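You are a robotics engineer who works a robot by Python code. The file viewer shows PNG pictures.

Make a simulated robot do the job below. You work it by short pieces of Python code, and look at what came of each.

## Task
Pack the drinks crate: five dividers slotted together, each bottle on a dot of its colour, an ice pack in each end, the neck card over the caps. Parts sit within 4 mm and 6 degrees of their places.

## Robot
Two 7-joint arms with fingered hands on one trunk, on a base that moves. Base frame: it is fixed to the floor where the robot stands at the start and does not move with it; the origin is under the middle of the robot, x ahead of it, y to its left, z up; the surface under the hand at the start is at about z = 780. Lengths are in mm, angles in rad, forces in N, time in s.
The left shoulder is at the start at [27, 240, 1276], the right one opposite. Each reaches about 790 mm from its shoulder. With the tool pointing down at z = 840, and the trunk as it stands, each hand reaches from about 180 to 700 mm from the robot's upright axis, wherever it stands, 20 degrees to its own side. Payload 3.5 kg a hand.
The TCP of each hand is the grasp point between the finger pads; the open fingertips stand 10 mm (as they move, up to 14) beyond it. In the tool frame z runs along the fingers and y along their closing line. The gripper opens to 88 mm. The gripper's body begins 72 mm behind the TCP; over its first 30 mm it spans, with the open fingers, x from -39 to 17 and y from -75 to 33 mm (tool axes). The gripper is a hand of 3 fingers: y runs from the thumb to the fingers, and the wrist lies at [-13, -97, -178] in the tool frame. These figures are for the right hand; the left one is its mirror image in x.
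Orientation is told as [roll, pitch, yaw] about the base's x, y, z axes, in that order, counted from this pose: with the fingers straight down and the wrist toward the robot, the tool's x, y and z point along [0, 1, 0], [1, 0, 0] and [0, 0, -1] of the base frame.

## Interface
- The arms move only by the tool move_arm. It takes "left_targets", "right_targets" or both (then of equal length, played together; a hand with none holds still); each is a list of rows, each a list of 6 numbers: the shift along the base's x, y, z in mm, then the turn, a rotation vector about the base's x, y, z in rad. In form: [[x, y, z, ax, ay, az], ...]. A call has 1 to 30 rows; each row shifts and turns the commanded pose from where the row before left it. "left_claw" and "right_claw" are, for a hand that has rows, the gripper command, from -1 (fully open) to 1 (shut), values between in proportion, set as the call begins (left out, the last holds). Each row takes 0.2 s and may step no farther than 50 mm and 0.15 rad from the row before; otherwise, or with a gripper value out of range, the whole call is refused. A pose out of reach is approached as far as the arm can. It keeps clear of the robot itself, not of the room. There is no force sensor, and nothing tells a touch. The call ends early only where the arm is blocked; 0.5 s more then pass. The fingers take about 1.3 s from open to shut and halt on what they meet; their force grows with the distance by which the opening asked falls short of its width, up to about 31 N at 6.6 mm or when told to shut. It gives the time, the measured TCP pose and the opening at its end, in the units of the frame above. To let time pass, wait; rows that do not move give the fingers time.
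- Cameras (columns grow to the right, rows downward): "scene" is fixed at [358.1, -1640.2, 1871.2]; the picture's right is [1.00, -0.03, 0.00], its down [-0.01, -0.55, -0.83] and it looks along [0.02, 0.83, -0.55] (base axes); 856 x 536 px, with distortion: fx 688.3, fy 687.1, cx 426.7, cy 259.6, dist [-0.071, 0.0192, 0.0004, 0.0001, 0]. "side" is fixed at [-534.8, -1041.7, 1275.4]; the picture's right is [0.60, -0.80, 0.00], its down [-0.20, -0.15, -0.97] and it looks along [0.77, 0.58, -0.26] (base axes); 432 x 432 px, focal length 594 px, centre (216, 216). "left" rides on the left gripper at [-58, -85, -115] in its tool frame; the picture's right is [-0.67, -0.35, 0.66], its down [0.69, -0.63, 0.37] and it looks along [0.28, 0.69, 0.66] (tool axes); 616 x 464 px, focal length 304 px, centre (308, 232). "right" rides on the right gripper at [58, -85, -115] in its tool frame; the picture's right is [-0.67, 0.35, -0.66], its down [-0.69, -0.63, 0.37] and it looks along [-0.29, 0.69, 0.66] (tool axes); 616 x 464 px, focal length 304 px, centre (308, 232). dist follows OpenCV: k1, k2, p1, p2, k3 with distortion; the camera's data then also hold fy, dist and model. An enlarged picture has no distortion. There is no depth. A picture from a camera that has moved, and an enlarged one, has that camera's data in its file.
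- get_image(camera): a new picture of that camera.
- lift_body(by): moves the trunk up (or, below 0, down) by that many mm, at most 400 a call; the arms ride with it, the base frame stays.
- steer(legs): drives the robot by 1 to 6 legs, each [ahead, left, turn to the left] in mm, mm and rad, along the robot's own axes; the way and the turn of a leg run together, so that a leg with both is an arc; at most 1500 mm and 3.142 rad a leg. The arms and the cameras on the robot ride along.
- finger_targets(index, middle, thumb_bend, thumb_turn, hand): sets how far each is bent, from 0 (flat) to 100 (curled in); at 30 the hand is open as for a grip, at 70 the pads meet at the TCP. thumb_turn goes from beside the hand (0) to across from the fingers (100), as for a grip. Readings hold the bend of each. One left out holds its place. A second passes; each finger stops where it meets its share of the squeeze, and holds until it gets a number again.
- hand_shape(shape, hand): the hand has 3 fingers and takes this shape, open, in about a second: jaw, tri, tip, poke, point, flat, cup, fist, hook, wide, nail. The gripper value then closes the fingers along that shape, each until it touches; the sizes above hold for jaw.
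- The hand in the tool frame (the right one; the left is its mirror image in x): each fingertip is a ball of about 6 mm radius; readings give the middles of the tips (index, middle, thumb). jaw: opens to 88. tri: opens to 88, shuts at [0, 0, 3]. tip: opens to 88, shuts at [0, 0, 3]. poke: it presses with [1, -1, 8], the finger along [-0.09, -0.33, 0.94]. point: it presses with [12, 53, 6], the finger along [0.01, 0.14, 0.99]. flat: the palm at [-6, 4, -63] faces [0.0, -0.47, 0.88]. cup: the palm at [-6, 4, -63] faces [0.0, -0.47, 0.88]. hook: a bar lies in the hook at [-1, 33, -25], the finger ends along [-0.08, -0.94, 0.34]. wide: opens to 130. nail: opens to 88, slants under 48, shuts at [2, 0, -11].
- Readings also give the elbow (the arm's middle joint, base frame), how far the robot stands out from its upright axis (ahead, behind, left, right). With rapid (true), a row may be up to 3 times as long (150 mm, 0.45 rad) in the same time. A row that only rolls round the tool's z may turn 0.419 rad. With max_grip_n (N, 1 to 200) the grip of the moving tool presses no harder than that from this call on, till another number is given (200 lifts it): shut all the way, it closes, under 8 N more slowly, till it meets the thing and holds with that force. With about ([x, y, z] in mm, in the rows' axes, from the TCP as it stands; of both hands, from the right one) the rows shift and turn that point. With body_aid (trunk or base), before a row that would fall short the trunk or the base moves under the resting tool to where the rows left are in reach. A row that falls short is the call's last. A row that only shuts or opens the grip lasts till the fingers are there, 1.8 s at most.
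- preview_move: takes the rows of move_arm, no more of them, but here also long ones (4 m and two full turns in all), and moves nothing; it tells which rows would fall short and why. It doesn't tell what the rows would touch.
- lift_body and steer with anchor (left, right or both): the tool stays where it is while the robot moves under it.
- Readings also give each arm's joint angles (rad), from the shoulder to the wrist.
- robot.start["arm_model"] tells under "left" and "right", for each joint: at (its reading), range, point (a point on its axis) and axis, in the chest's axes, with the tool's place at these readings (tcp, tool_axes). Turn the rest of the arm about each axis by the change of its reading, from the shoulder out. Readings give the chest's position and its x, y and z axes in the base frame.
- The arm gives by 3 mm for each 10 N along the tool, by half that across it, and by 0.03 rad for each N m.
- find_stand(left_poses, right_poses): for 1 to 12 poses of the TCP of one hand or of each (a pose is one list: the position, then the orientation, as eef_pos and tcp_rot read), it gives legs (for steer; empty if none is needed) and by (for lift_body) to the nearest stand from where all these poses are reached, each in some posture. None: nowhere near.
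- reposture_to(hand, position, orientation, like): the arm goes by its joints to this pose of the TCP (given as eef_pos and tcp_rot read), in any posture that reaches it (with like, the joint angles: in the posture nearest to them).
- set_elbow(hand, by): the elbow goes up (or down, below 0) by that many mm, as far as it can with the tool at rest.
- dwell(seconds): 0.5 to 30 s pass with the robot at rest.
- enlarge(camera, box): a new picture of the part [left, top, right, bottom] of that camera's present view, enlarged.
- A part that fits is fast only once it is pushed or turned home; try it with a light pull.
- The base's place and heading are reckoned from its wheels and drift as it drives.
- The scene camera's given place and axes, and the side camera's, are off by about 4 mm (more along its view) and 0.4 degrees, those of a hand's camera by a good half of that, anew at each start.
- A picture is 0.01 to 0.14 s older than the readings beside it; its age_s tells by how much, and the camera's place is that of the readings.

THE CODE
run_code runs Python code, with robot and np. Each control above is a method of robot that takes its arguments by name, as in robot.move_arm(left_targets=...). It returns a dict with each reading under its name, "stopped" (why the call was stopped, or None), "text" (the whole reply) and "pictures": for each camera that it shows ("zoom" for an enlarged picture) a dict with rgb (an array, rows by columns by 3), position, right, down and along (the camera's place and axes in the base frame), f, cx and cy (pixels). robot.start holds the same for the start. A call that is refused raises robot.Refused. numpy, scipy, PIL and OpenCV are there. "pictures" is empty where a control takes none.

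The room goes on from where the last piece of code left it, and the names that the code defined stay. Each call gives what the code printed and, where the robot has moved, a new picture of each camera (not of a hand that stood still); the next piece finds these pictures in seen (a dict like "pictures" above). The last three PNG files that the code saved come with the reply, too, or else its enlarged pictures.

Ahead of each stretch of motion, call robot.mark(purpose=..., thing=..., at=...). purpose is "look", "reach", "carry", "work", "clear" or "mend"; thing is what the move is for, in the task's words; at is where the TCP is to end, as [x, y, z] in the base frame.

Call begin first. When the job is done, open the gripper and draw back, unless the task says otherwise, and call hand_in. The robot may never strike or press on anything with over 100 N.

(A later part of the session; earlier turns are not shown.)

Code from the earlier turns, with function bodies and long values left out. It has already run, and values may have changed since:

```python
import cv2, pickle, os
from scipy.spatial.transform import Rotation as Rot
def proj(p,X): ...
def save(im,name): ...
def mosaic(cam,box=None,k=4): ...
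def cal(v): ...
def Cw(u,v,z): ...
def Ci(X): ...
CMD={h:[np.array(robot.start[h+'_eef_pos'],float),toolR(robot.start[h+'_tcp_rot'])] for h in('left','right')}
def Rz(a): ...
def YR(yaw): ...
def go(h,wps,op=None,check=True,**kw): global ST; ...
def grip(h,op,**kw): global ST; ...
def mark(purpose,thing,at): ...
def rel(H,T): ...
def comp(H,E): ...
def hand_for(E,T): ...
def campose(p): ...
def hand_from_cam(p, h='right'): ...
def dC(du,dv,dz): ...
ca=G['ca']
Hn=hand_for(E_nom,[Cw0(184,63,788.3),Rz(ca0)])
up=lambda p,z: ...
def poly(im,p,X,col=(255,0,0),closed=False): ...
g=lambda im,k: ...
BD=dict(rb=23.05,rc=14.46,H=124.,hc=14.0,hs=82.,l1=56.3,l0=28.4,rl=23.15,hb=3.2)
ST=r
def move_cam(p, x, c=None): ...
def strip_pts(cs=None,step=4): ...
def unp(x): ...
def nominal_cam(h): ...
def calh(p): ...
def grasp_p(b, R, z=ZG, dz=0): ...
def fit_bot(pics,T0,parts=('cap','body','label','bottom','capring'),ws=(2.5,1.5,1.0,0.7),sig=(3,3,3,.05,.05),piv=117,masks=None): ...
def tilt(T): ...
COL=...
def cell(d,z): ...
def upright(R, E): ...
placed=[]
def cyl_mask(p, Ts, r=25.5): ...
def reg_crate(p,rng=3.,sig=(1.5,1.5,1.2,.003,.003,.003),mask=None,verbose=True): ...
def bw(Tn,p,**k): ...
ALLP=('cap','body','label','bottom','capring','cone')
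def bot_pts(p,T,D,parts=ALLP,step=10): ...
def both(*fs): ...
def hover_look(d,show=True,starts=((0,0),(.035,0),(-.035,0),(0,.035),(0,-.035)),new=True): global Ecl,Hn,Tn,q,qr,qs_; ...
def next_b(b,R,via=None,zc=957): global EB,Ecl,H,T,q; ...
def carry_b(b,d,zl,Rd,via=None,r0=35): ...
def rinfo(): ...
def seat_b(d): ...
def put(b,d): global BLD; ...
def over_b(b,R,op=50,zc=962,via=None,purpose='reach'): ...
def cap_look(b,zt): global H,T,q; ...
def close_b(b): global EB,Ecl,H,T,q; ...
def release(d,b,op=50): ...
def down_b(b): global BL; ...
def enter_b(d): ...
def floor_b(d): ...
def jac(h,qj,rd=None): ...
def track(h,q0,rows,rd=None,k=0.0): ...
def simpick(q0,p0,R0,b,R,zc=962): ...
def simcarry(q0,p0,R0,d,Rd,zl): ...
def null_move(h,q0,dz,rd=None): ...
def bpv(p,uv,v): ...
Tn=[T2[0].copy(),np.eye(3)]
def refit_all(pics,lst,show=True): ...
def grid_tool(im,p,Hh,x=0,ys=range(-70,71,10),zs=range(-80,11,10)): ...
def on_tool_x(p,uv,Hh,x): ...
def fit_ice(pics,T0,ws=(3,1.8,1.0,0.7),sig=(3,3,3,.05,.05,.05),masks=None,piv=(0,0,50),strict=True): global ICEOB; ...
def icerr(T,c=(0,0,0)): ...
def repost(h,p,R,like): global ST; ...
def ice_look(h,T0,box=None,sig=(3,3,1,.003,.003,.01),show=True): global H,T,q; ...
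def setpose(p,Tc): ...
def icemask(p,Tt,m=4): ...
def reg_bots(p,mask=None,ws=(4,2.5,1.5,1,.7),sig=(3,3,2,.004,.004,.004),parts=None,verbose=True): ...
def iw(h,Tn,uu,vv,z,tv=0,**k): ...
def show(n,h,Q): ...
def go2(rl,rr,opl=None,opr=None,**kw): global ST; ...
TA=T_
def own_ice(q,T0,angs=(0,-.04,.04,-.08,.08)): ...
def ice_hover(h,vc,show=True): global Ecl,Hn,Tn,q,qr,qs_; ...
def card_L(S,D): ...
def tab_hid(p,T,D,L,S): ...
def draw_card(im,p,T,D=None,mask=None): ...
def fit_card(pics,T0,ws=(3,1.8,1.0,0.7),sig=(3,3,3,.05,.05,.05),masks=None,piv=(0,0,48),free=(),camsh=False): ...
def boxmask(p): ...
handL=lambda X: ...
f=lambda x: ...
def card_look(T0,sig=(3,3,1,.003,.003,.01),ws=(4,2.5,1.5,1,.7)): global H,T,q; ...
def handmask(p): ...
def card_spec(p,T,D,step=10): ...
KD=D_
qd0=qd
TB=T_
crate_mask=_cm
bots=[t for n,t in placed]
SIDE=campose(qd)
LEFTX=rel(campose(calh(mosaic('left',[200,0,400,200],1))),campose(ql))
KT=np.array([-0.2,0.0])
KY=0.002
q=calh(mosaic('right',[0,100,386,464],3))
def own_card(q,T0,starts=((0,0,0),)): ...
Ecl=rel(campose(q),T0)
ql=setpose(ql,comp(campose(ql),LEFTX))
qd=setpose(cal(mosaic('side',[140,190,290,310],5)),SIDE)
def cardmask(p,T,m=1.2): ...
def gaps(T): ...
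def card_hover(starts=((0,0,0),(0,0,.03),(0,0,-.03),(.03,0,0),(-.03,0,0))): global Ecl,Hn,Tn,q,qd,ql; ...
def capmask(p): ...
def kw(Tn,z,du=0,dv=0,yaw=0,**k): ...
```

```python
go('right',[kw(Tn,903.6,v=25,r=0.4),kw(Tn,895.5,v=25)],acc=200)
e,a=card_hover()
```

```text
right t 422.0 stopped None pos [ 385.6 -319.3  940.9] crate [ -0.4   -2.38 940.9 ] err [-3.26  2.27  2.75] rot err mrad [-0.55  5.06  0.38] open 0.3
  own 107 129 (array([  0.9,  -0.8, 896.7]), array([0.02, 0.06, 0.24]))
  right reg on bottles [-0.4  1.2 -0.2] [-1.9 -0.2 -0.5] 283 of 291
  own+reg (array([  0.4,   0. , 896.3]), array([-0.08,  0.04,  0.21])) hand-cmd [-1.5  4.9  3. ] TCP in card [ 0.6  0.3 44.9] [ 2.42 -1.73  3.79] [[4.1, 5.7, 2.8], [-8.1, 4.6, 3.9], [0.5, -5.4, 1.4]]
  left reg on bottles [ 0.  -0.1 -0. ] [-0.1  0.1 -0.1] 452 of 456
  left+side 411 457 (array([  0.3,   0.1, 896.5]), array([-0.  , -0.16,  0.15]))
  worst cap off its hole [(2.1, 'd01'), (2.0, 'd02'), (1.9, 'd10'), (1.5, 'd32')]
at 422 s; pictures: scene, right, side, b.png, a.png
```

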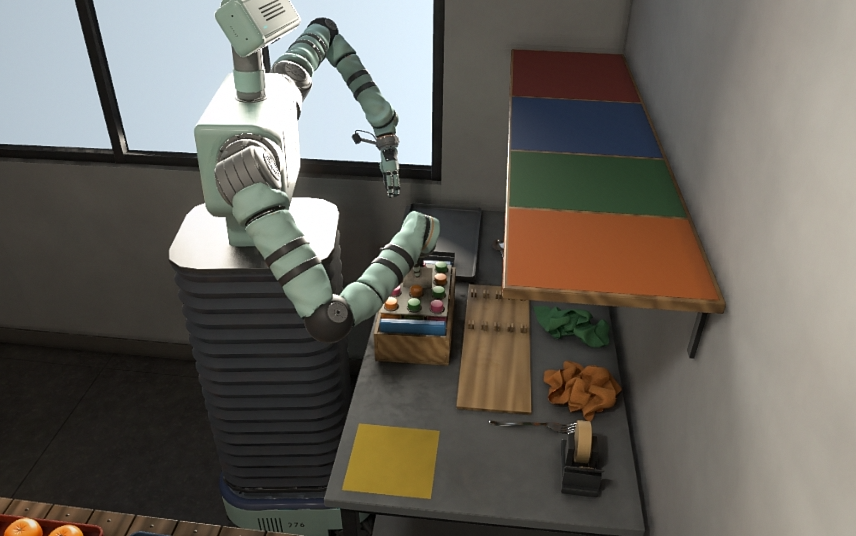

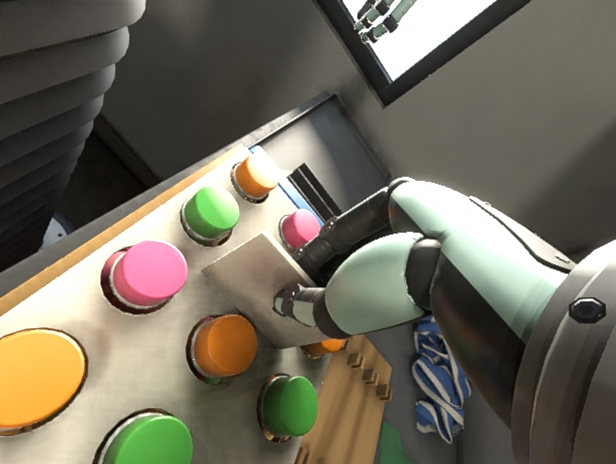

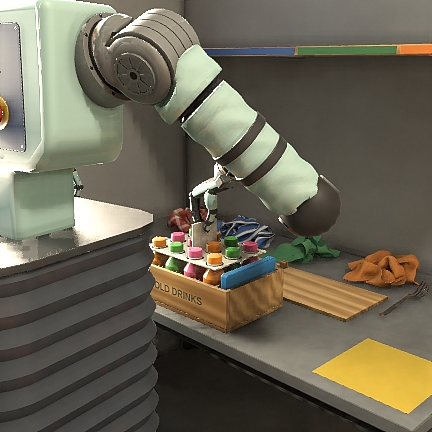

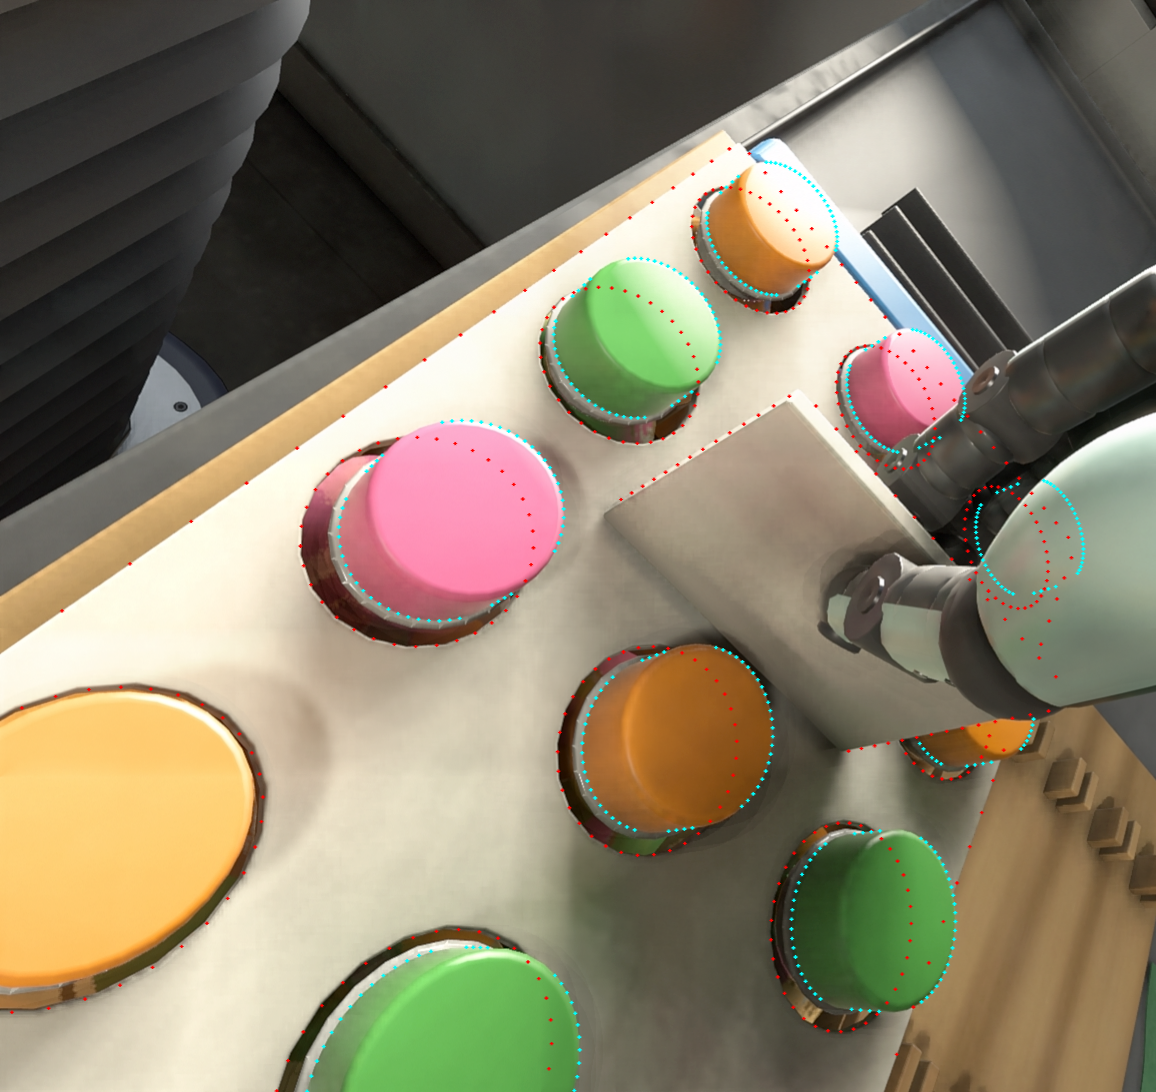

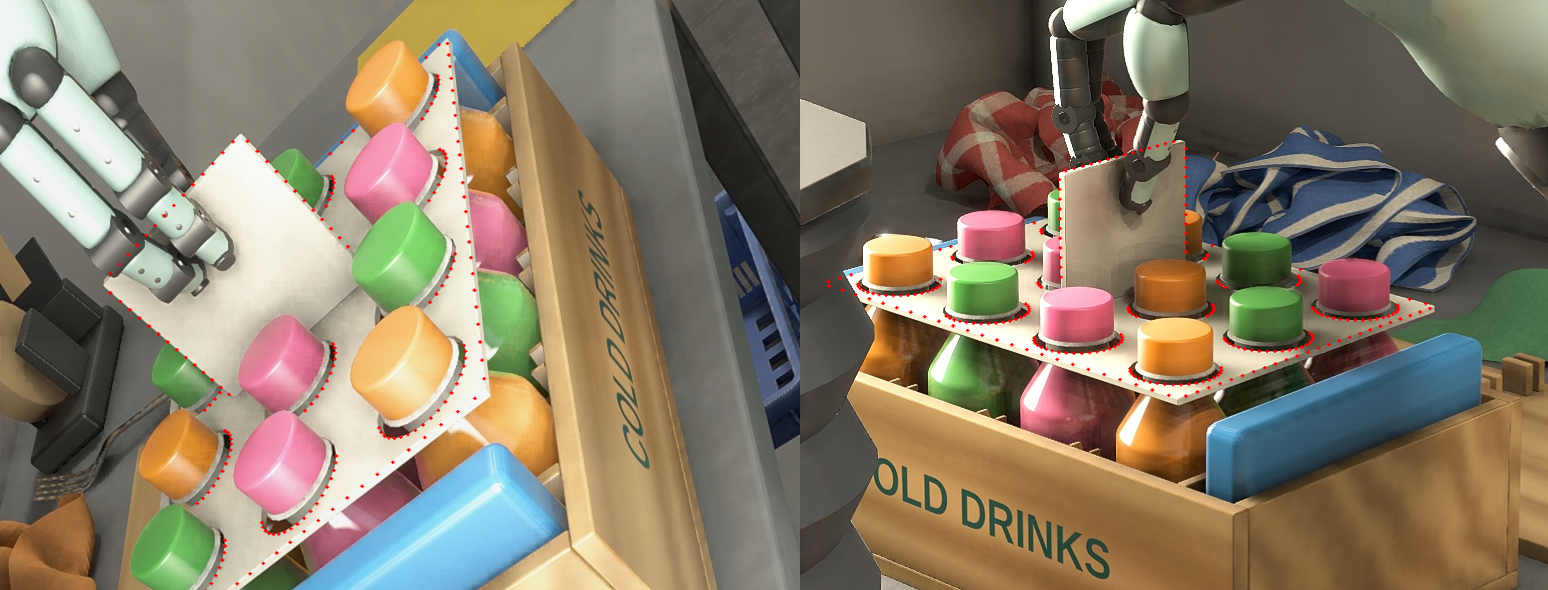

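```python
go('right',[kw(Tn,891,v=25,r=1),kw(Tn,884.8,v=20)],acc=200)
e,a=card_hover()
```

```text
right t 423.0 stopped None pos [ 384.9 -318.7  930.2] crate [ -1.16  -1.86 930.2 ] err [-3.28  2.88  3.57] rot err mrad [-1.94  5.89  2.09] open 1.1
  own 137 145 (array([ -0.8,  -1.6, 885.1]), array([ 0.11, -0.54, -0.59]))
  right reg on bottles [0.  1.6 0.4] [-1.4 -1.3 -0.6] 253 of 282
  own+reg (array([ -0.7,  -0.2, 885.5]), array([ 0.04, -0.62, -0.62])) hand-cmd [-2.2  4.7  3.6] TCP in card [ 0.9  0.4 44.7] [ 2.32 -0.96  4.61] [[3.9, 5.6, 3.1], [-7.9, 4.8, 1.3], [1.3, -6.2, 1.8]]
  left reg on bottles [-0.1 -0.1  0. ] [-0.1  0.3  0.1] 426 of 446
  left+side 395 430 (array([ -0.9,  -0.2, 885.9]), array([ 0.06, -0.64, -0.6 ]))
  worst cap off its hole [(2.3, 'd20'), (2.0, 'd01'), (1.9, 'd30'), (1.8, 'd31')]
at 423 s; pictures: scene, right, side, b.png, a.png
```

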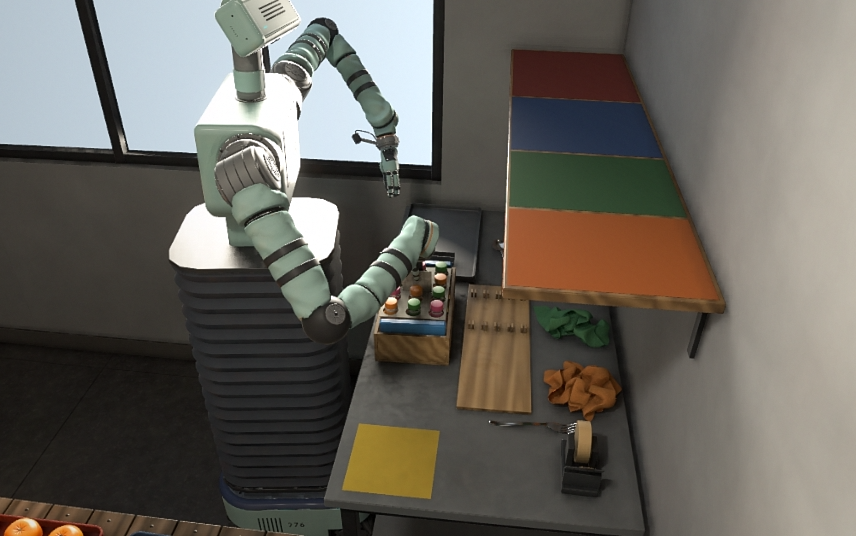

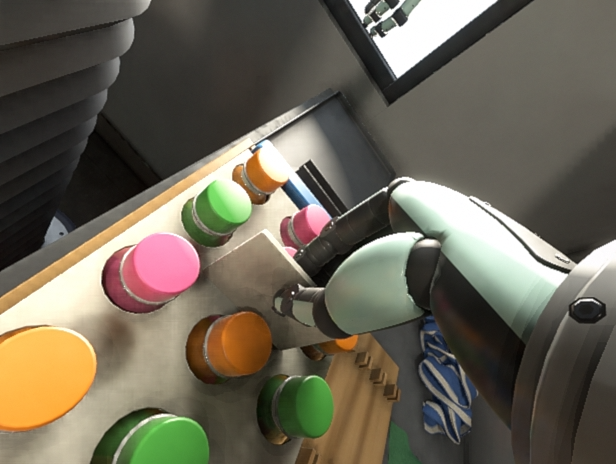

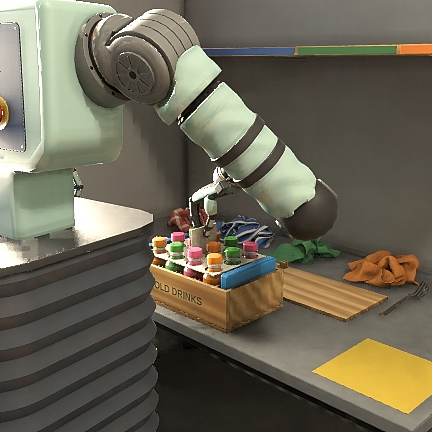

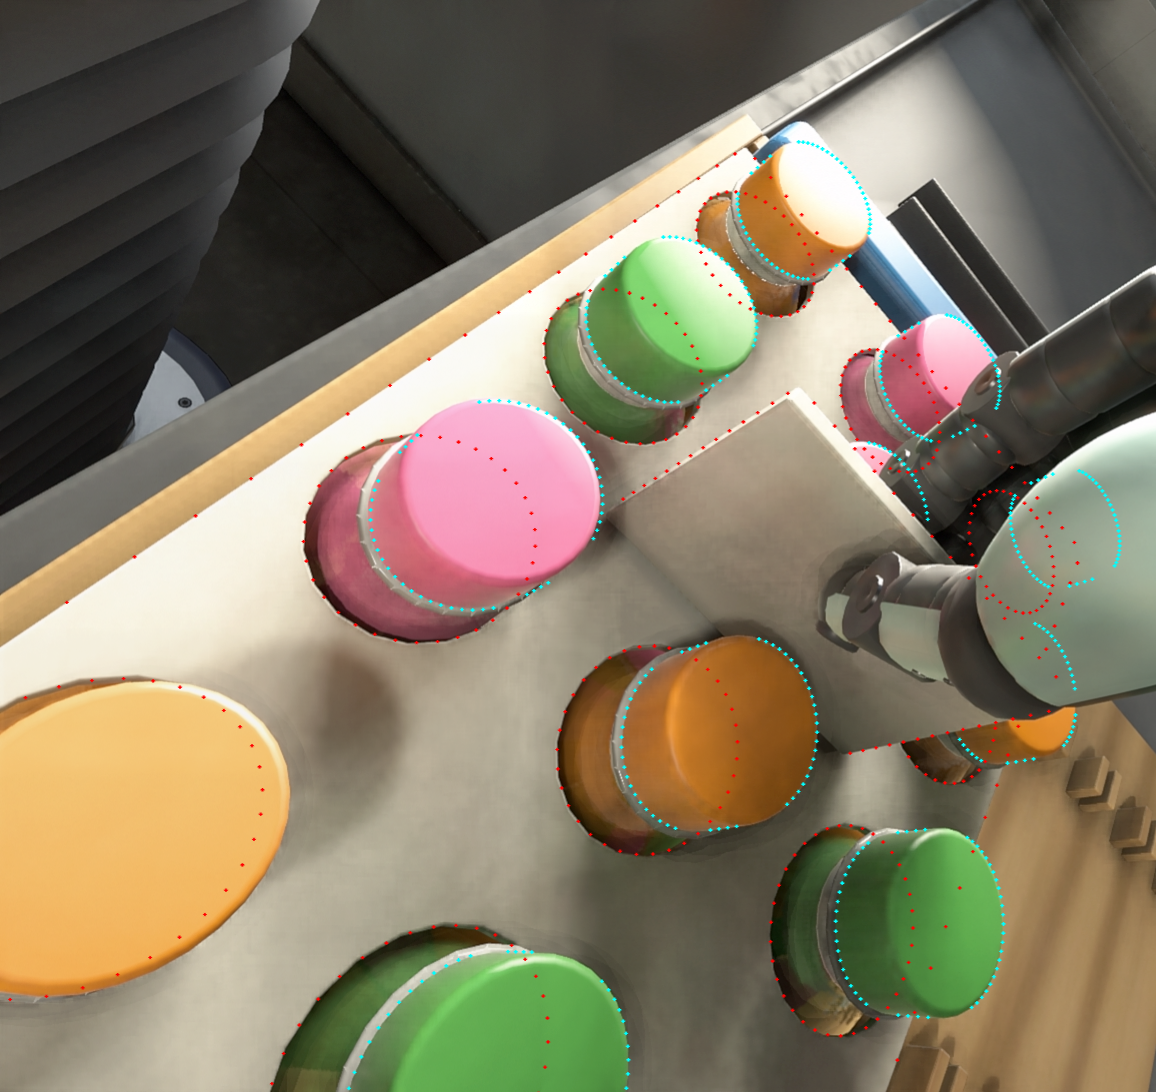

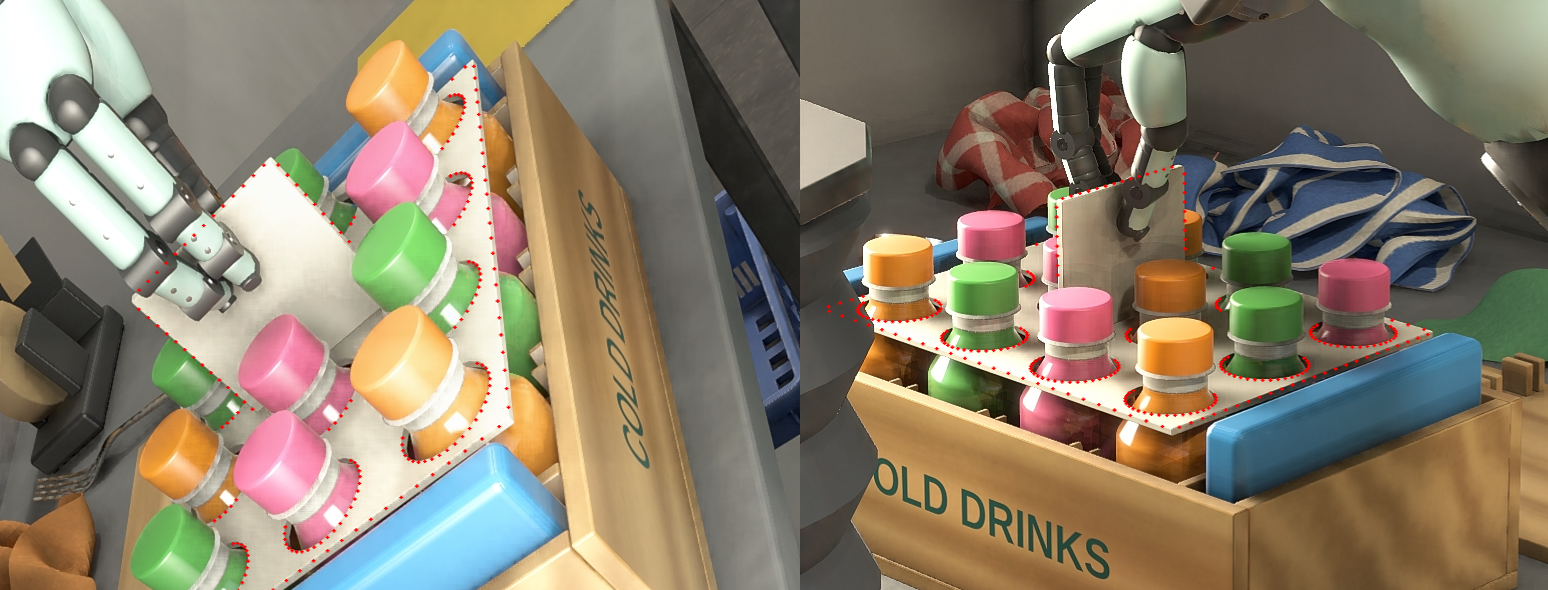

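```python
mark('work','neck card',Cw(0,1,928))
p0,R0=CMD['right']
go('right',[dict(p=p0+dC(0.3,0,-3.0),R=Rz(0.008)@R0,v=15)],acc=150)
e,a=card_hover()
```

```text
right t 423.7 stopped None pos [ 385.9 -318.7  928.6] crate [ -0.17  -1.75 928.6 ] err [-2.58  2.92  4.97] rot err mrad [-1.97  5.88 -5.91] open 1.2
  own 137 149 (array([ -2.1,  -0.7, 884.1]), array([ 0.28, -0.06, -0.16]))
  right reg on bottles [1.2 0.6 0.2] [-2.1 -1.3 -0.1] 247 of 273
  own+reg (array([ -0.8,  -0.2, 884.2]), array([ 0.17, -0.14, -0.17])) hand-cmd [-2.4  4.6  5.1] TCP in card [ 0.7  0.3 44.5] [ 2.23 -1.53  4.14] [[3.9, 5.6, 3.1], [-7.9, 4.8, 1.3], [1.3, -6.2, 1.8]]
  left reg on bottles [-0.1  0.   0.1] [-0.1 -0.   0.3] 411 of 446
  left+side 391 415 (array([ -0.9,  -0.4, 884.6]), array([ 0.11, -0.1 , -0.18]))
  worst cap off its hole [(2.3, 'd20'), (1.4, 'd12'), (1.4, 'd01'), (1.3, 'd31')]
at 424 s; pictures: scene, side, b.png, a.png
```

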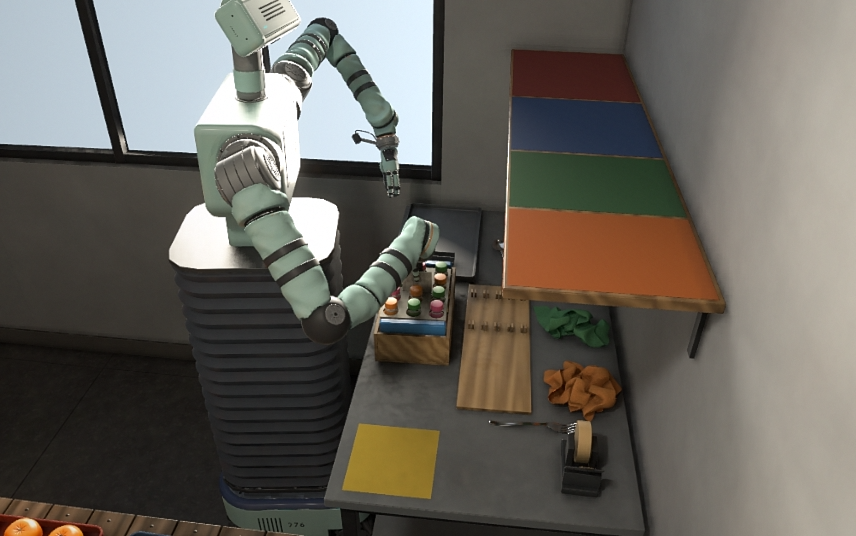

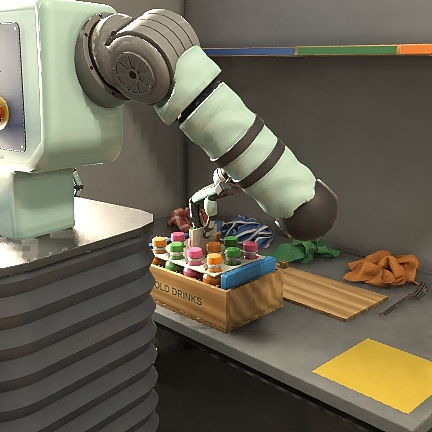

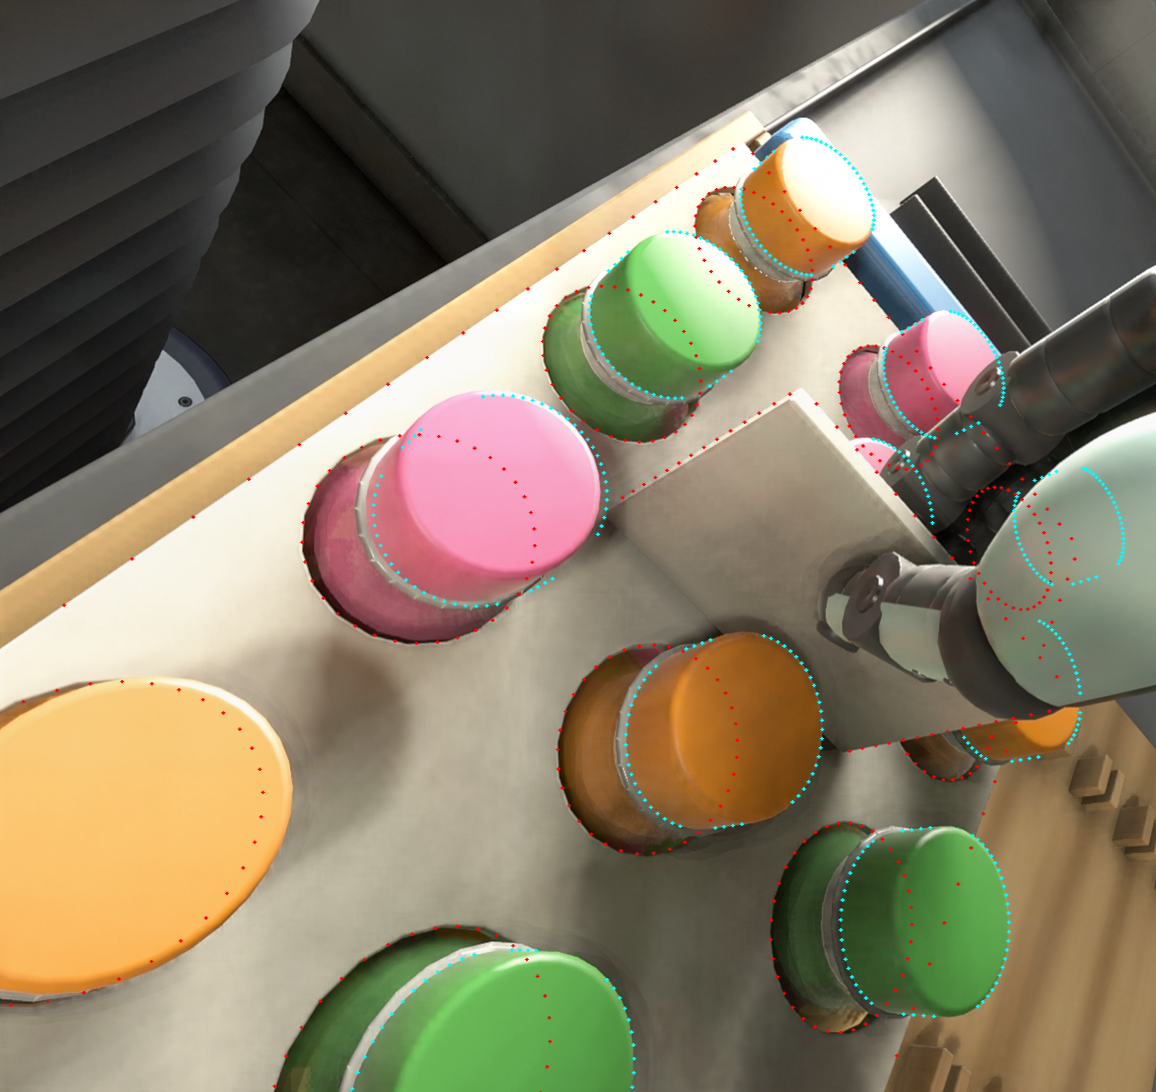

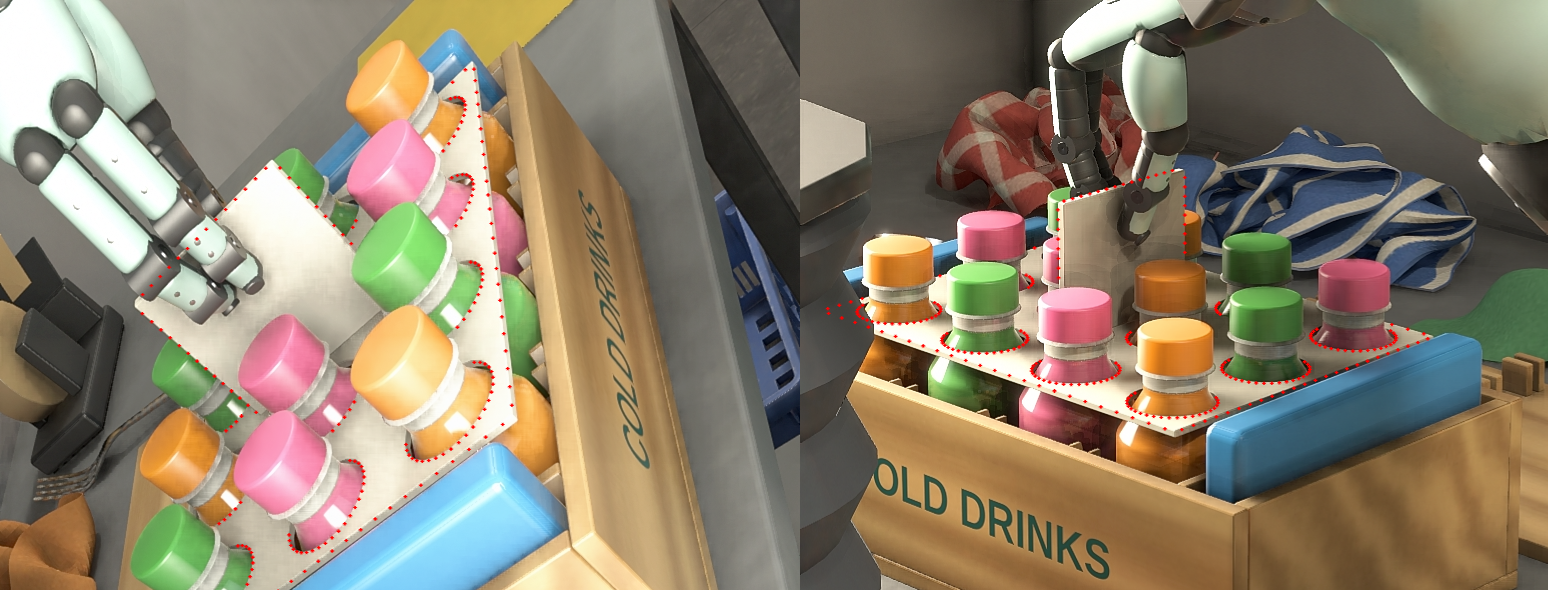

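```python
print(ST['right_eef_pos'], ST['right_opening'])
parkR=Cw(-95,-260,1010)
mark('clear','neck card',parkR); grip('right',28)
e,a=card_hover()
```

```text
[385.9, -318.7, 928.6] 1.2
right t 425.3 stopped None pos [ 385.9 -317.8  927.9] crate [ -0.27  -0.85 927.9 ] err [-2.58  3.82  4.27] rot err mrad [-1.96  5.88 -7.91] open 26.3
  tips [[5.2, 19.9, 2.8], [-9.7, 20.2, 4.3], [0.2, -21.1, 4.0]]
  own 133 148 (array([ -1. ,   0.3, 884.3]), array([0.55, 0.32, 0.06]))
  right reg on bottles [ 0.6 -0.3 -0.2] [-0.7 -0.2 -0.2] 253 of 277
  own+reg (array([ -0.3,  -0. , 884. ]), array([0.51, 0.31, 0.05])) hand-cmd [-2.6  5.   3.3] TCP in card [-0.3  0.8 42.9] [ 1.78 -2.01  3.9 ] [[5.2, 19.9, 2.8], [-9.7, 20.2, 4.3], [0.2, -21.1, 4.0]]
  left reg on bottles [-0.2  0.1  0.1] [0.  0.1 0.3] 424 of 450
  left+side 382 412 (array([ -0.5,  -0.3, 884.5]), array([0.5 , 0.35, 0.04]))
  worst cap off its hole [(1.8, 'd20'), (1.7, 'd01'), (1.5, 'd02'), (1.3, 'd10')]
at 425 s; pictures: scene, right, side, b.png, a.png
```

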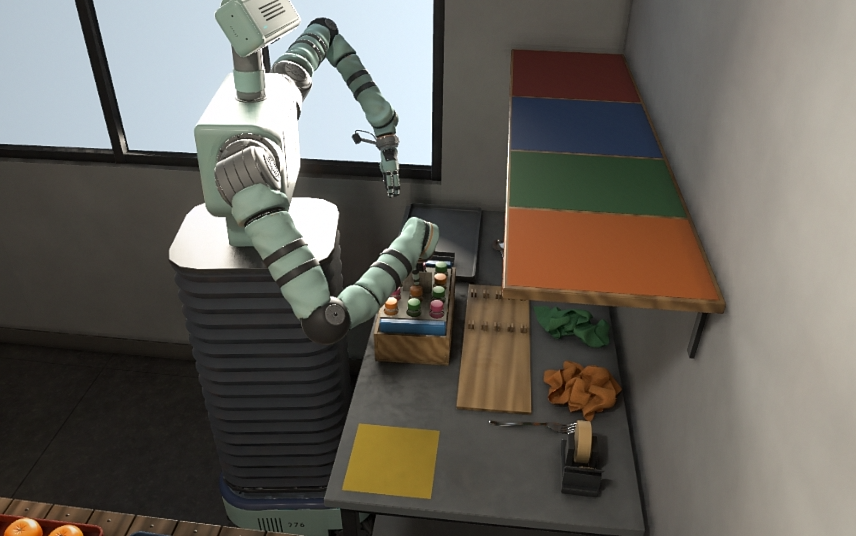

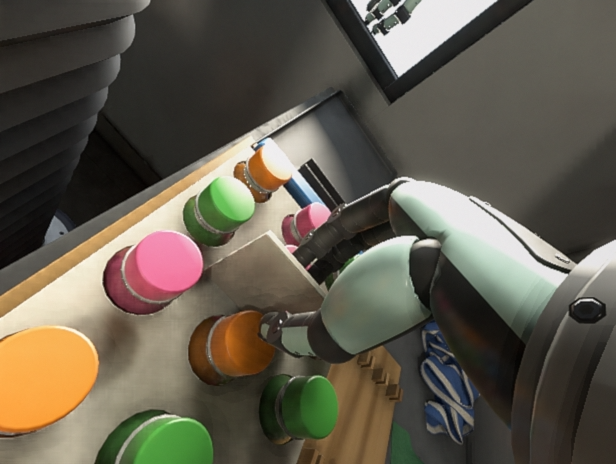

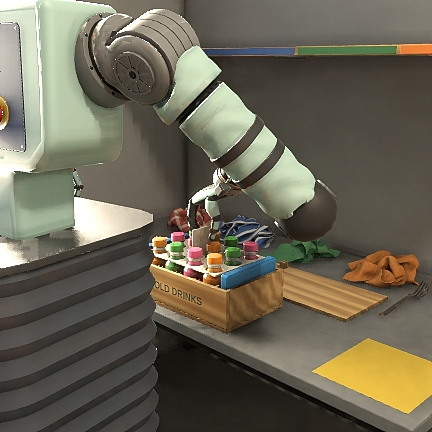

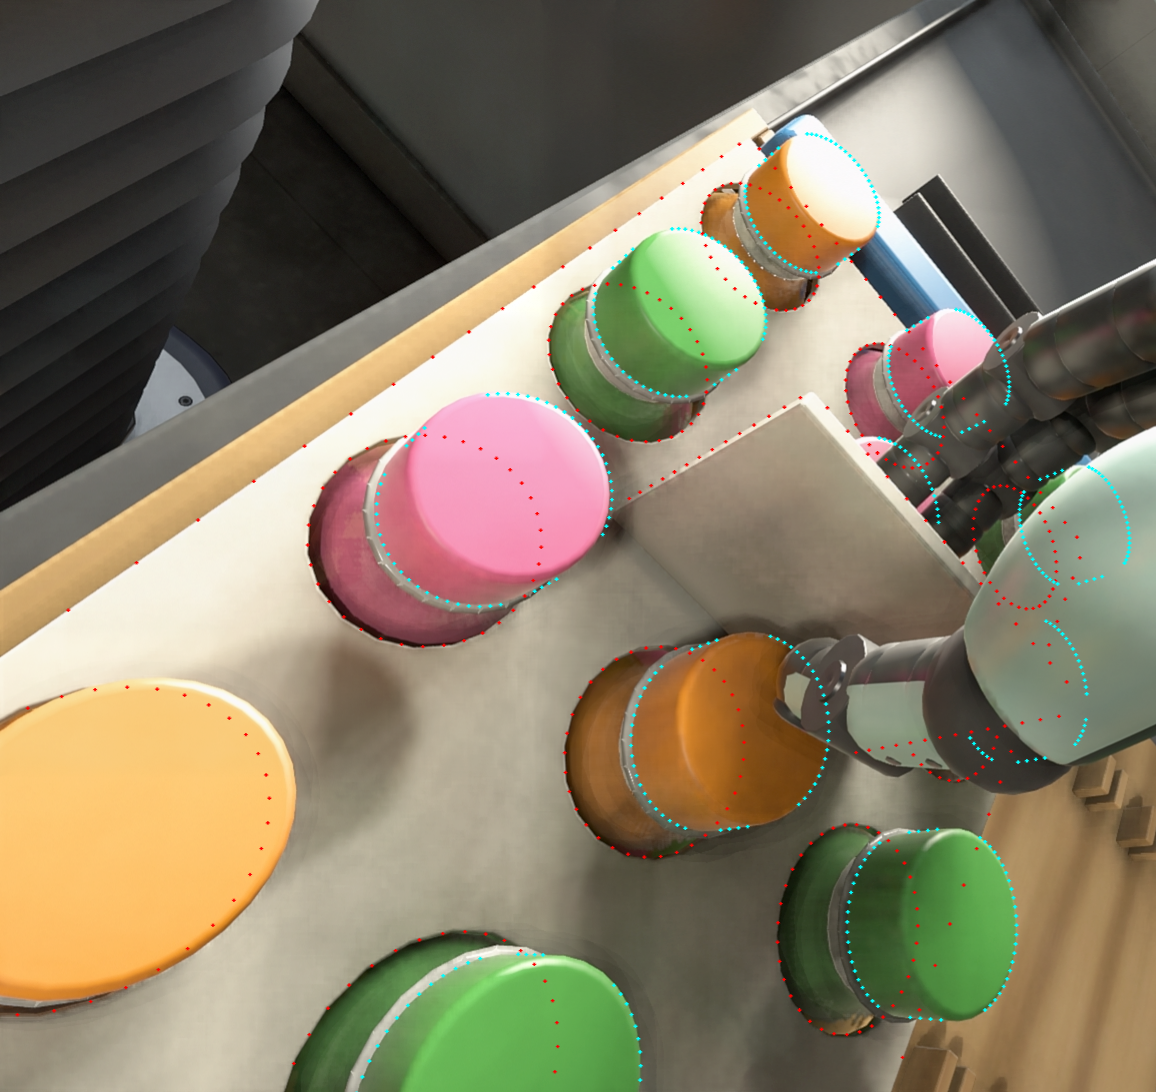

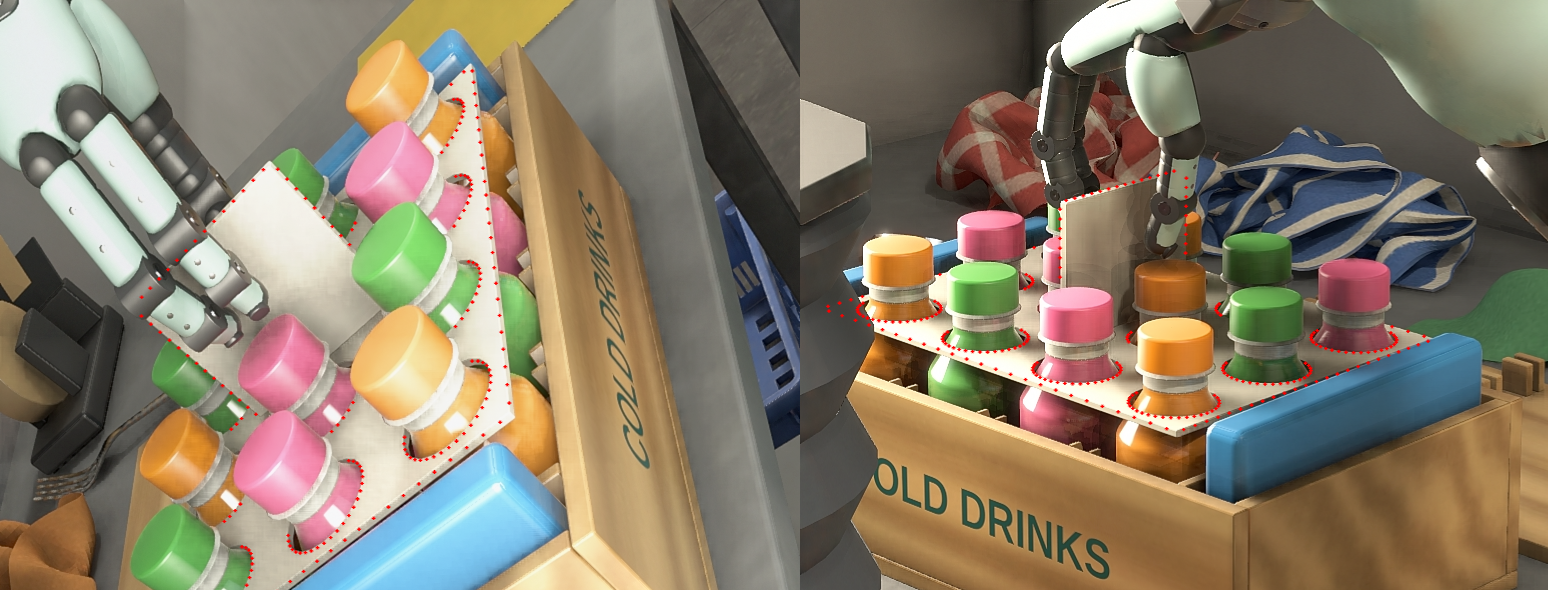

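```python
Tcard=Tn
qd=setpose(cal(mosaic('side',[140,215,290,320],6)),SIDE)
pics=[q,ql,qd]; res={}
for i,(n,t) in enumerate(placed):
    others=[tt for j,(nn,tt) in enumerate(placed) if j!=i]
    use=[p for p in pics if np.hypot(*(p['position']-t[0])[:2])>30]
    mk=[both(both(cyl_mask(p,others,23.5),cardmask(p,Tcard,2)),both(lambda X:X[:,2]<893,handmask(p) if p is q else (lambda X:np.zeros(len(X),bool)))) for p in use]
    T2,n1,n2=fit_bot(use,t,parts=ALLP,ws=(1.8,1.2,0.7),sig=(3,3,.3,.0003,.0003),masks=mk)
    e=(Rz(-ca)@(T2[0]-cell(n,0))); A=Tcard[1].T@(T2[0]*[1,1,0]+[0,0,882]-Tcard[0]); c=np.round(Ci(cell(n,0))[:2]*2)/2
    zu=(Tcard[0]+Tcard[1]@[c[0],c[1],-KD['t']])[2]; rv=np.interp(zu-789.3,[BD['hs'],BD['hn']],[BD['rb'],BD['rn']]); o2=A[:2]-c
    print(n,COL[n],'cap off cell',e.round(1),n1,n2,'was',(Rz(-ca)@(t[0]-cell(n,0)))[:2].round(1),'| off hole',o2.round(1),'underside',round(zu,1),'least gap',round(KD['r']-rv-np.hypot(*o2),1))
# shoulder outline of the near corner bottle, from the side picture taken before the card went on
p=setpose(qd0,SIDE); t=dict(placed)['d30']; img=cv2.GaussianBlur(p['rgb'].astype(np.float32),(0,0),0.8); w=(t[0]-p['position'])[:2]; w/=np.linalg.norm(w); s=np.array([w[1],-w[0],0])
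im=g(p['rgb'],1.1).copy()
for t in (dict(placed)['d30'],dict(placed)['d20'],dict(placed)['d10']):
    for sg in(-1,1): poly(im,p,[t[0]+sg*s*r+[0,0,z] for r,z in((23.05,70),(23.05,81),(12.4,101.4),(12.4,108))])
save(cv2.resize(im[90:380,110:460],None,fx=3.5,fy=3.5,interpolation=cv2.INTER_CUBIC),'a.png'); save(g(qd['rgb'],1.1),'b.png')
```

```text
d32 pink cap off cell [ -1.   -0.1 789.3] 52 53 was [-0.9 -0.2] | off hole [-0.7 -0.1] underside 880.6 least gap -0.9
d31 green cap off cell [ -0.1   0.6 789.2] 90 95 was [-0.2  0.5] | off hole [0.4 0.6] underside 880.9 least gap -0.8
d30 orange cap off cell [ -0.1  -0.8 789.3] 89 95 was [-0.1 -0.8] | off hole [ 0.2 -0.7] underside 881.2 least gap -0.7
d22 green cap off cell [ -0.6   0.5 789.3] 108 121 was [-0.5  0.6] | off hole [-0.2  0.4] underside 881.1 least gap -0.4
d21 orange cap off cell [  0.1   0.4 789.3] 78 79 was [-0.   0.3] | off hole [0.6 0.3] underside 881.4 least gap -0.5
d12 orange cap off cell [  0.2   0.3 789.4] 59 66 was [0.5 0. ] | off hole [0.6 0.2] underside 881.5 least gap -0.4
d20 pink cap off cell [  0.7   1.  789.3] 141 146 was [1.1 1.1] | off hole [1.1 0.9] underside 881.6 least gap -1.1
d11 pink cap off cell [ -0.6   0.7 789.3] 57 62 was [-0.7  0.6] | off hole [-0.1  0.6] underside 881.8 least gap -0.2
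d10 green cap off cell [ -1.6   0.1 789.3] 139 151 was [-1.7  0.1] | off hole [-1.2  0.1] underside 882.1 least gap -0.7
d02 green cap off cell [ -1.2  -1.  789.3] 62 71 was [-1.3 -1.1] | off hole [-0.7 -1.2] underside 882.0 least gap -0.9
d01 pink cap off cell [ -1.7  -1.1 789.3] 103 107 was [-1.7 -1.1] | off hole [-1.1 -1.2] underside 882.3 least gap -1.0
d00 orange cap off cell [ -0.6  -0.3 789.3] 143 153 was [-0.7 -0.3] | off hole [-0.1 -0.4] underside 882.6 least gap 0.3
at 425 s; pictures: a.png, b.png
```

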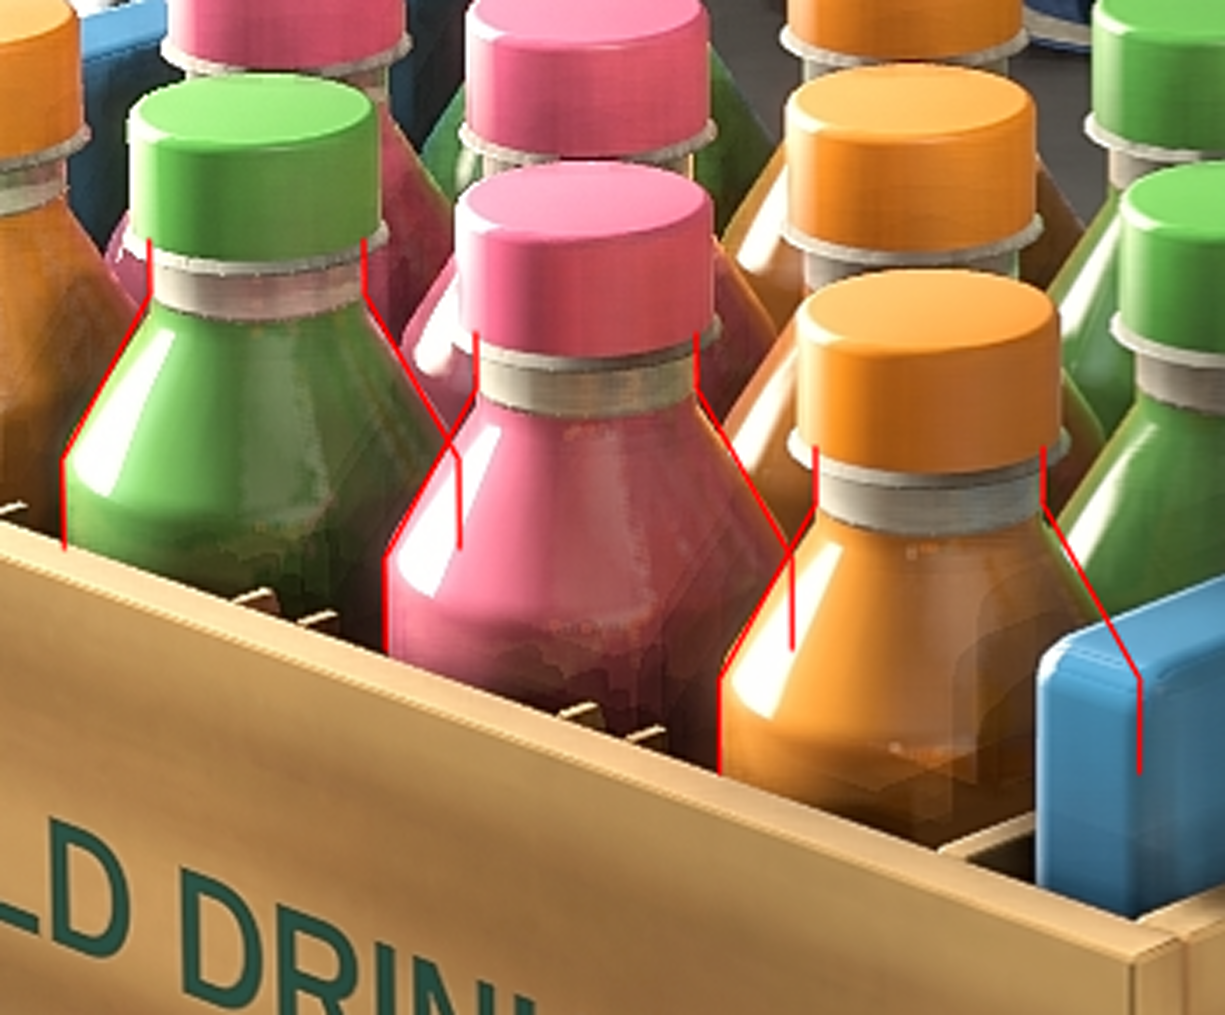

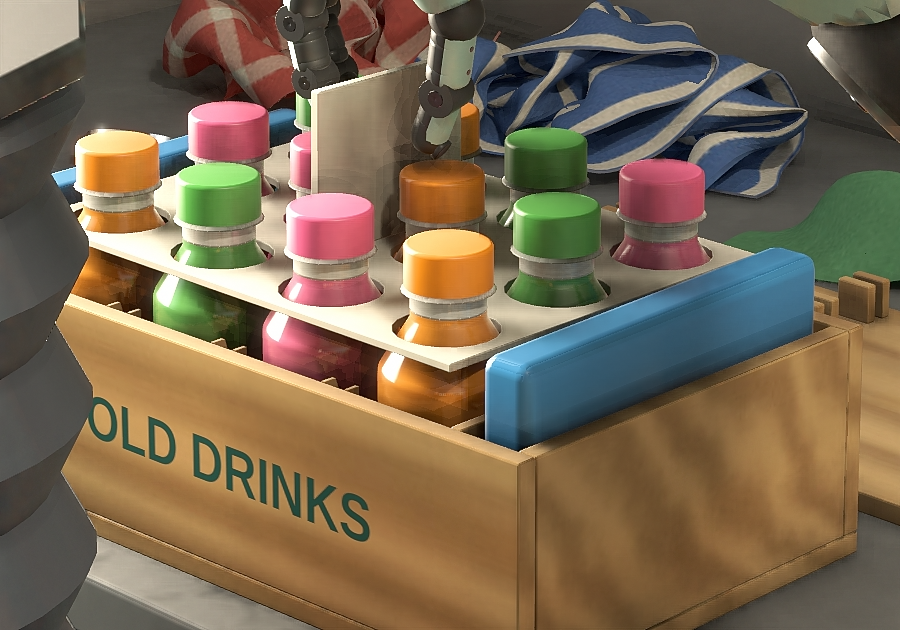

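```python
p0,R0=CMD['right']; parkR=Cw(-70,-270,1005)
mark('clear','neck card',parkR)
go('right',[dict(p=p0+[0,0,30],v=80,r=6),dict(p=up(p0,995),v=160,r=28),dict(p=parkR,R=YR(1.15))],op=60,acc=400)
print(ST['right_joint angles'],ST['right_elbow'],ST['left_eef_pos'],ST['left_opening'])
```

```text
right t 428.0 stopped None pos [ 280.  -574.6 1009.1] crate [ -76.1  -268.08 1009.1 ] err [-5.84  2.6   4.1 ] rot err mrad [ 4.28  4.66 -0.99] open 61.0
[-0.518, 1.267, 0.283, 2.309, 2.032, -1.237, -0.456] [-14.0, -776.2, 1205.8] [316.9, 44.2, 964.1] 29.7
at 428 s; pictures: scene, right, side
```

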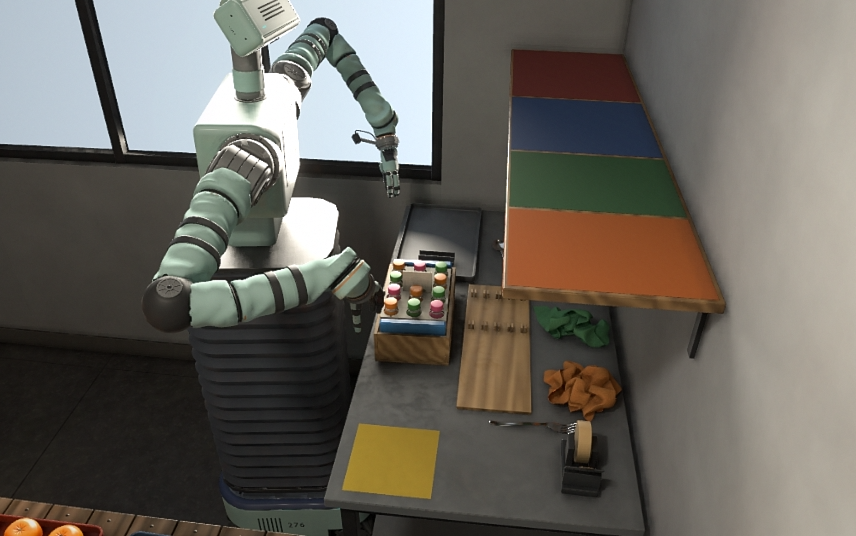

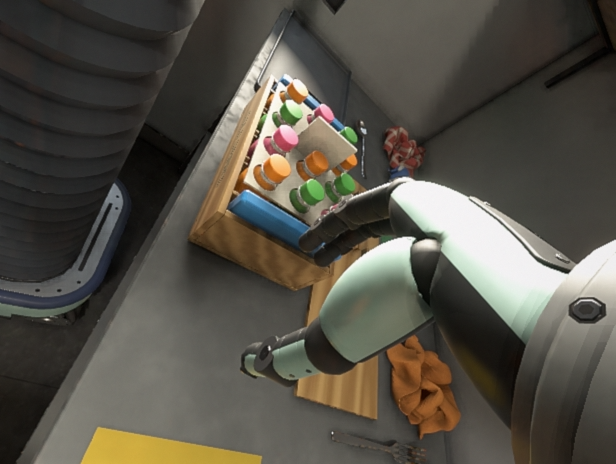

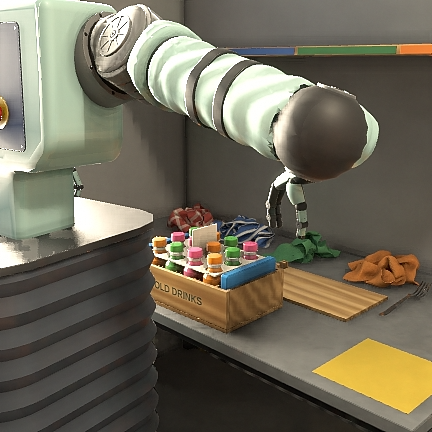

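```python
ql=calh(mosaic('left',[200,0,400,200],4)); ql=setpose(ql,comp(campose(ql),LEFTX)); ql=reg_bots(ql,mask=both(cardmask(ql,Tcard,3),both(icemask(ql,TB),icemask(ql,TA))),ws=(2,1.4,1,.7),sig=(1.5,1.5,1,.002,.002,.002))
qd=setpose(cal(mosaic('side',[140,215,290,330],6)),SIDE); qs_=move_cam(cal(mosaic('scene',[345,250,495,372],6)),np.array([.3,-.15,-.24,0,0,0]))
pics=[ql,qd,qs_]
T2,n1,n2,_,_=fit_card(pics,Tcard,ws=(2,1.4,1,.7),sig=(2,2,2,.01,.01,.01),masks=[both(capmask(p),both(icemask(p,TA,1),icemask(p,TB,1))) for p in pics]); print('card',icerr(T2),n1,n2)
for nm,T0,vc in(('right pack',TA,-121.3),('left pack',TB,121.3)):
    T_,n1,n2,nn=fit_ice(pics,T0,ws=(2,1.4,1,.7),sig=(2,2,1.5,.01,.01,.02),masks=[both(both(cyl_mask(p,bots,23.5),crate_mask(p)),cardmask(p,T2,2)) for p in pics]); print(nm,icerr(T_,(0,vc,0)),n1,n2)
s0=robot.start['pictures']['scene']['rgb']; s1=robot.get_image(camera='scene')['pictures']['scene']['rgb']
save(cv2.resize(np.hstack([s0[160:536,310:660],s1[160:536,310:660]]),None,fx=2,fy=2,interpolation=cv2.INTER_CUBIC),'a.png'); save(g(qs_['rgb'],1.15),'b.png'); save(g(ql['rgb'],1.15),'c.png')
```

```text
left reg on bottles [0.1 1.  0. ] [-0.1  1.2  1.5] 432 of 452
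card (array([ -0.4,  -0.4, 884.4]), array([0.5 , 0.35, 0.03])) 562 627
right pack (array([  1.2,   0. , 789.9]), array([ 0.18, -0.  ,  1.18])) 63 105
left pack (array([  1.3,  -0.8, 789.9]), array([-0.01,  0.1 ,  0.29])) 65 67
at 428 s; pictures: a.png, b.png, c.png
```

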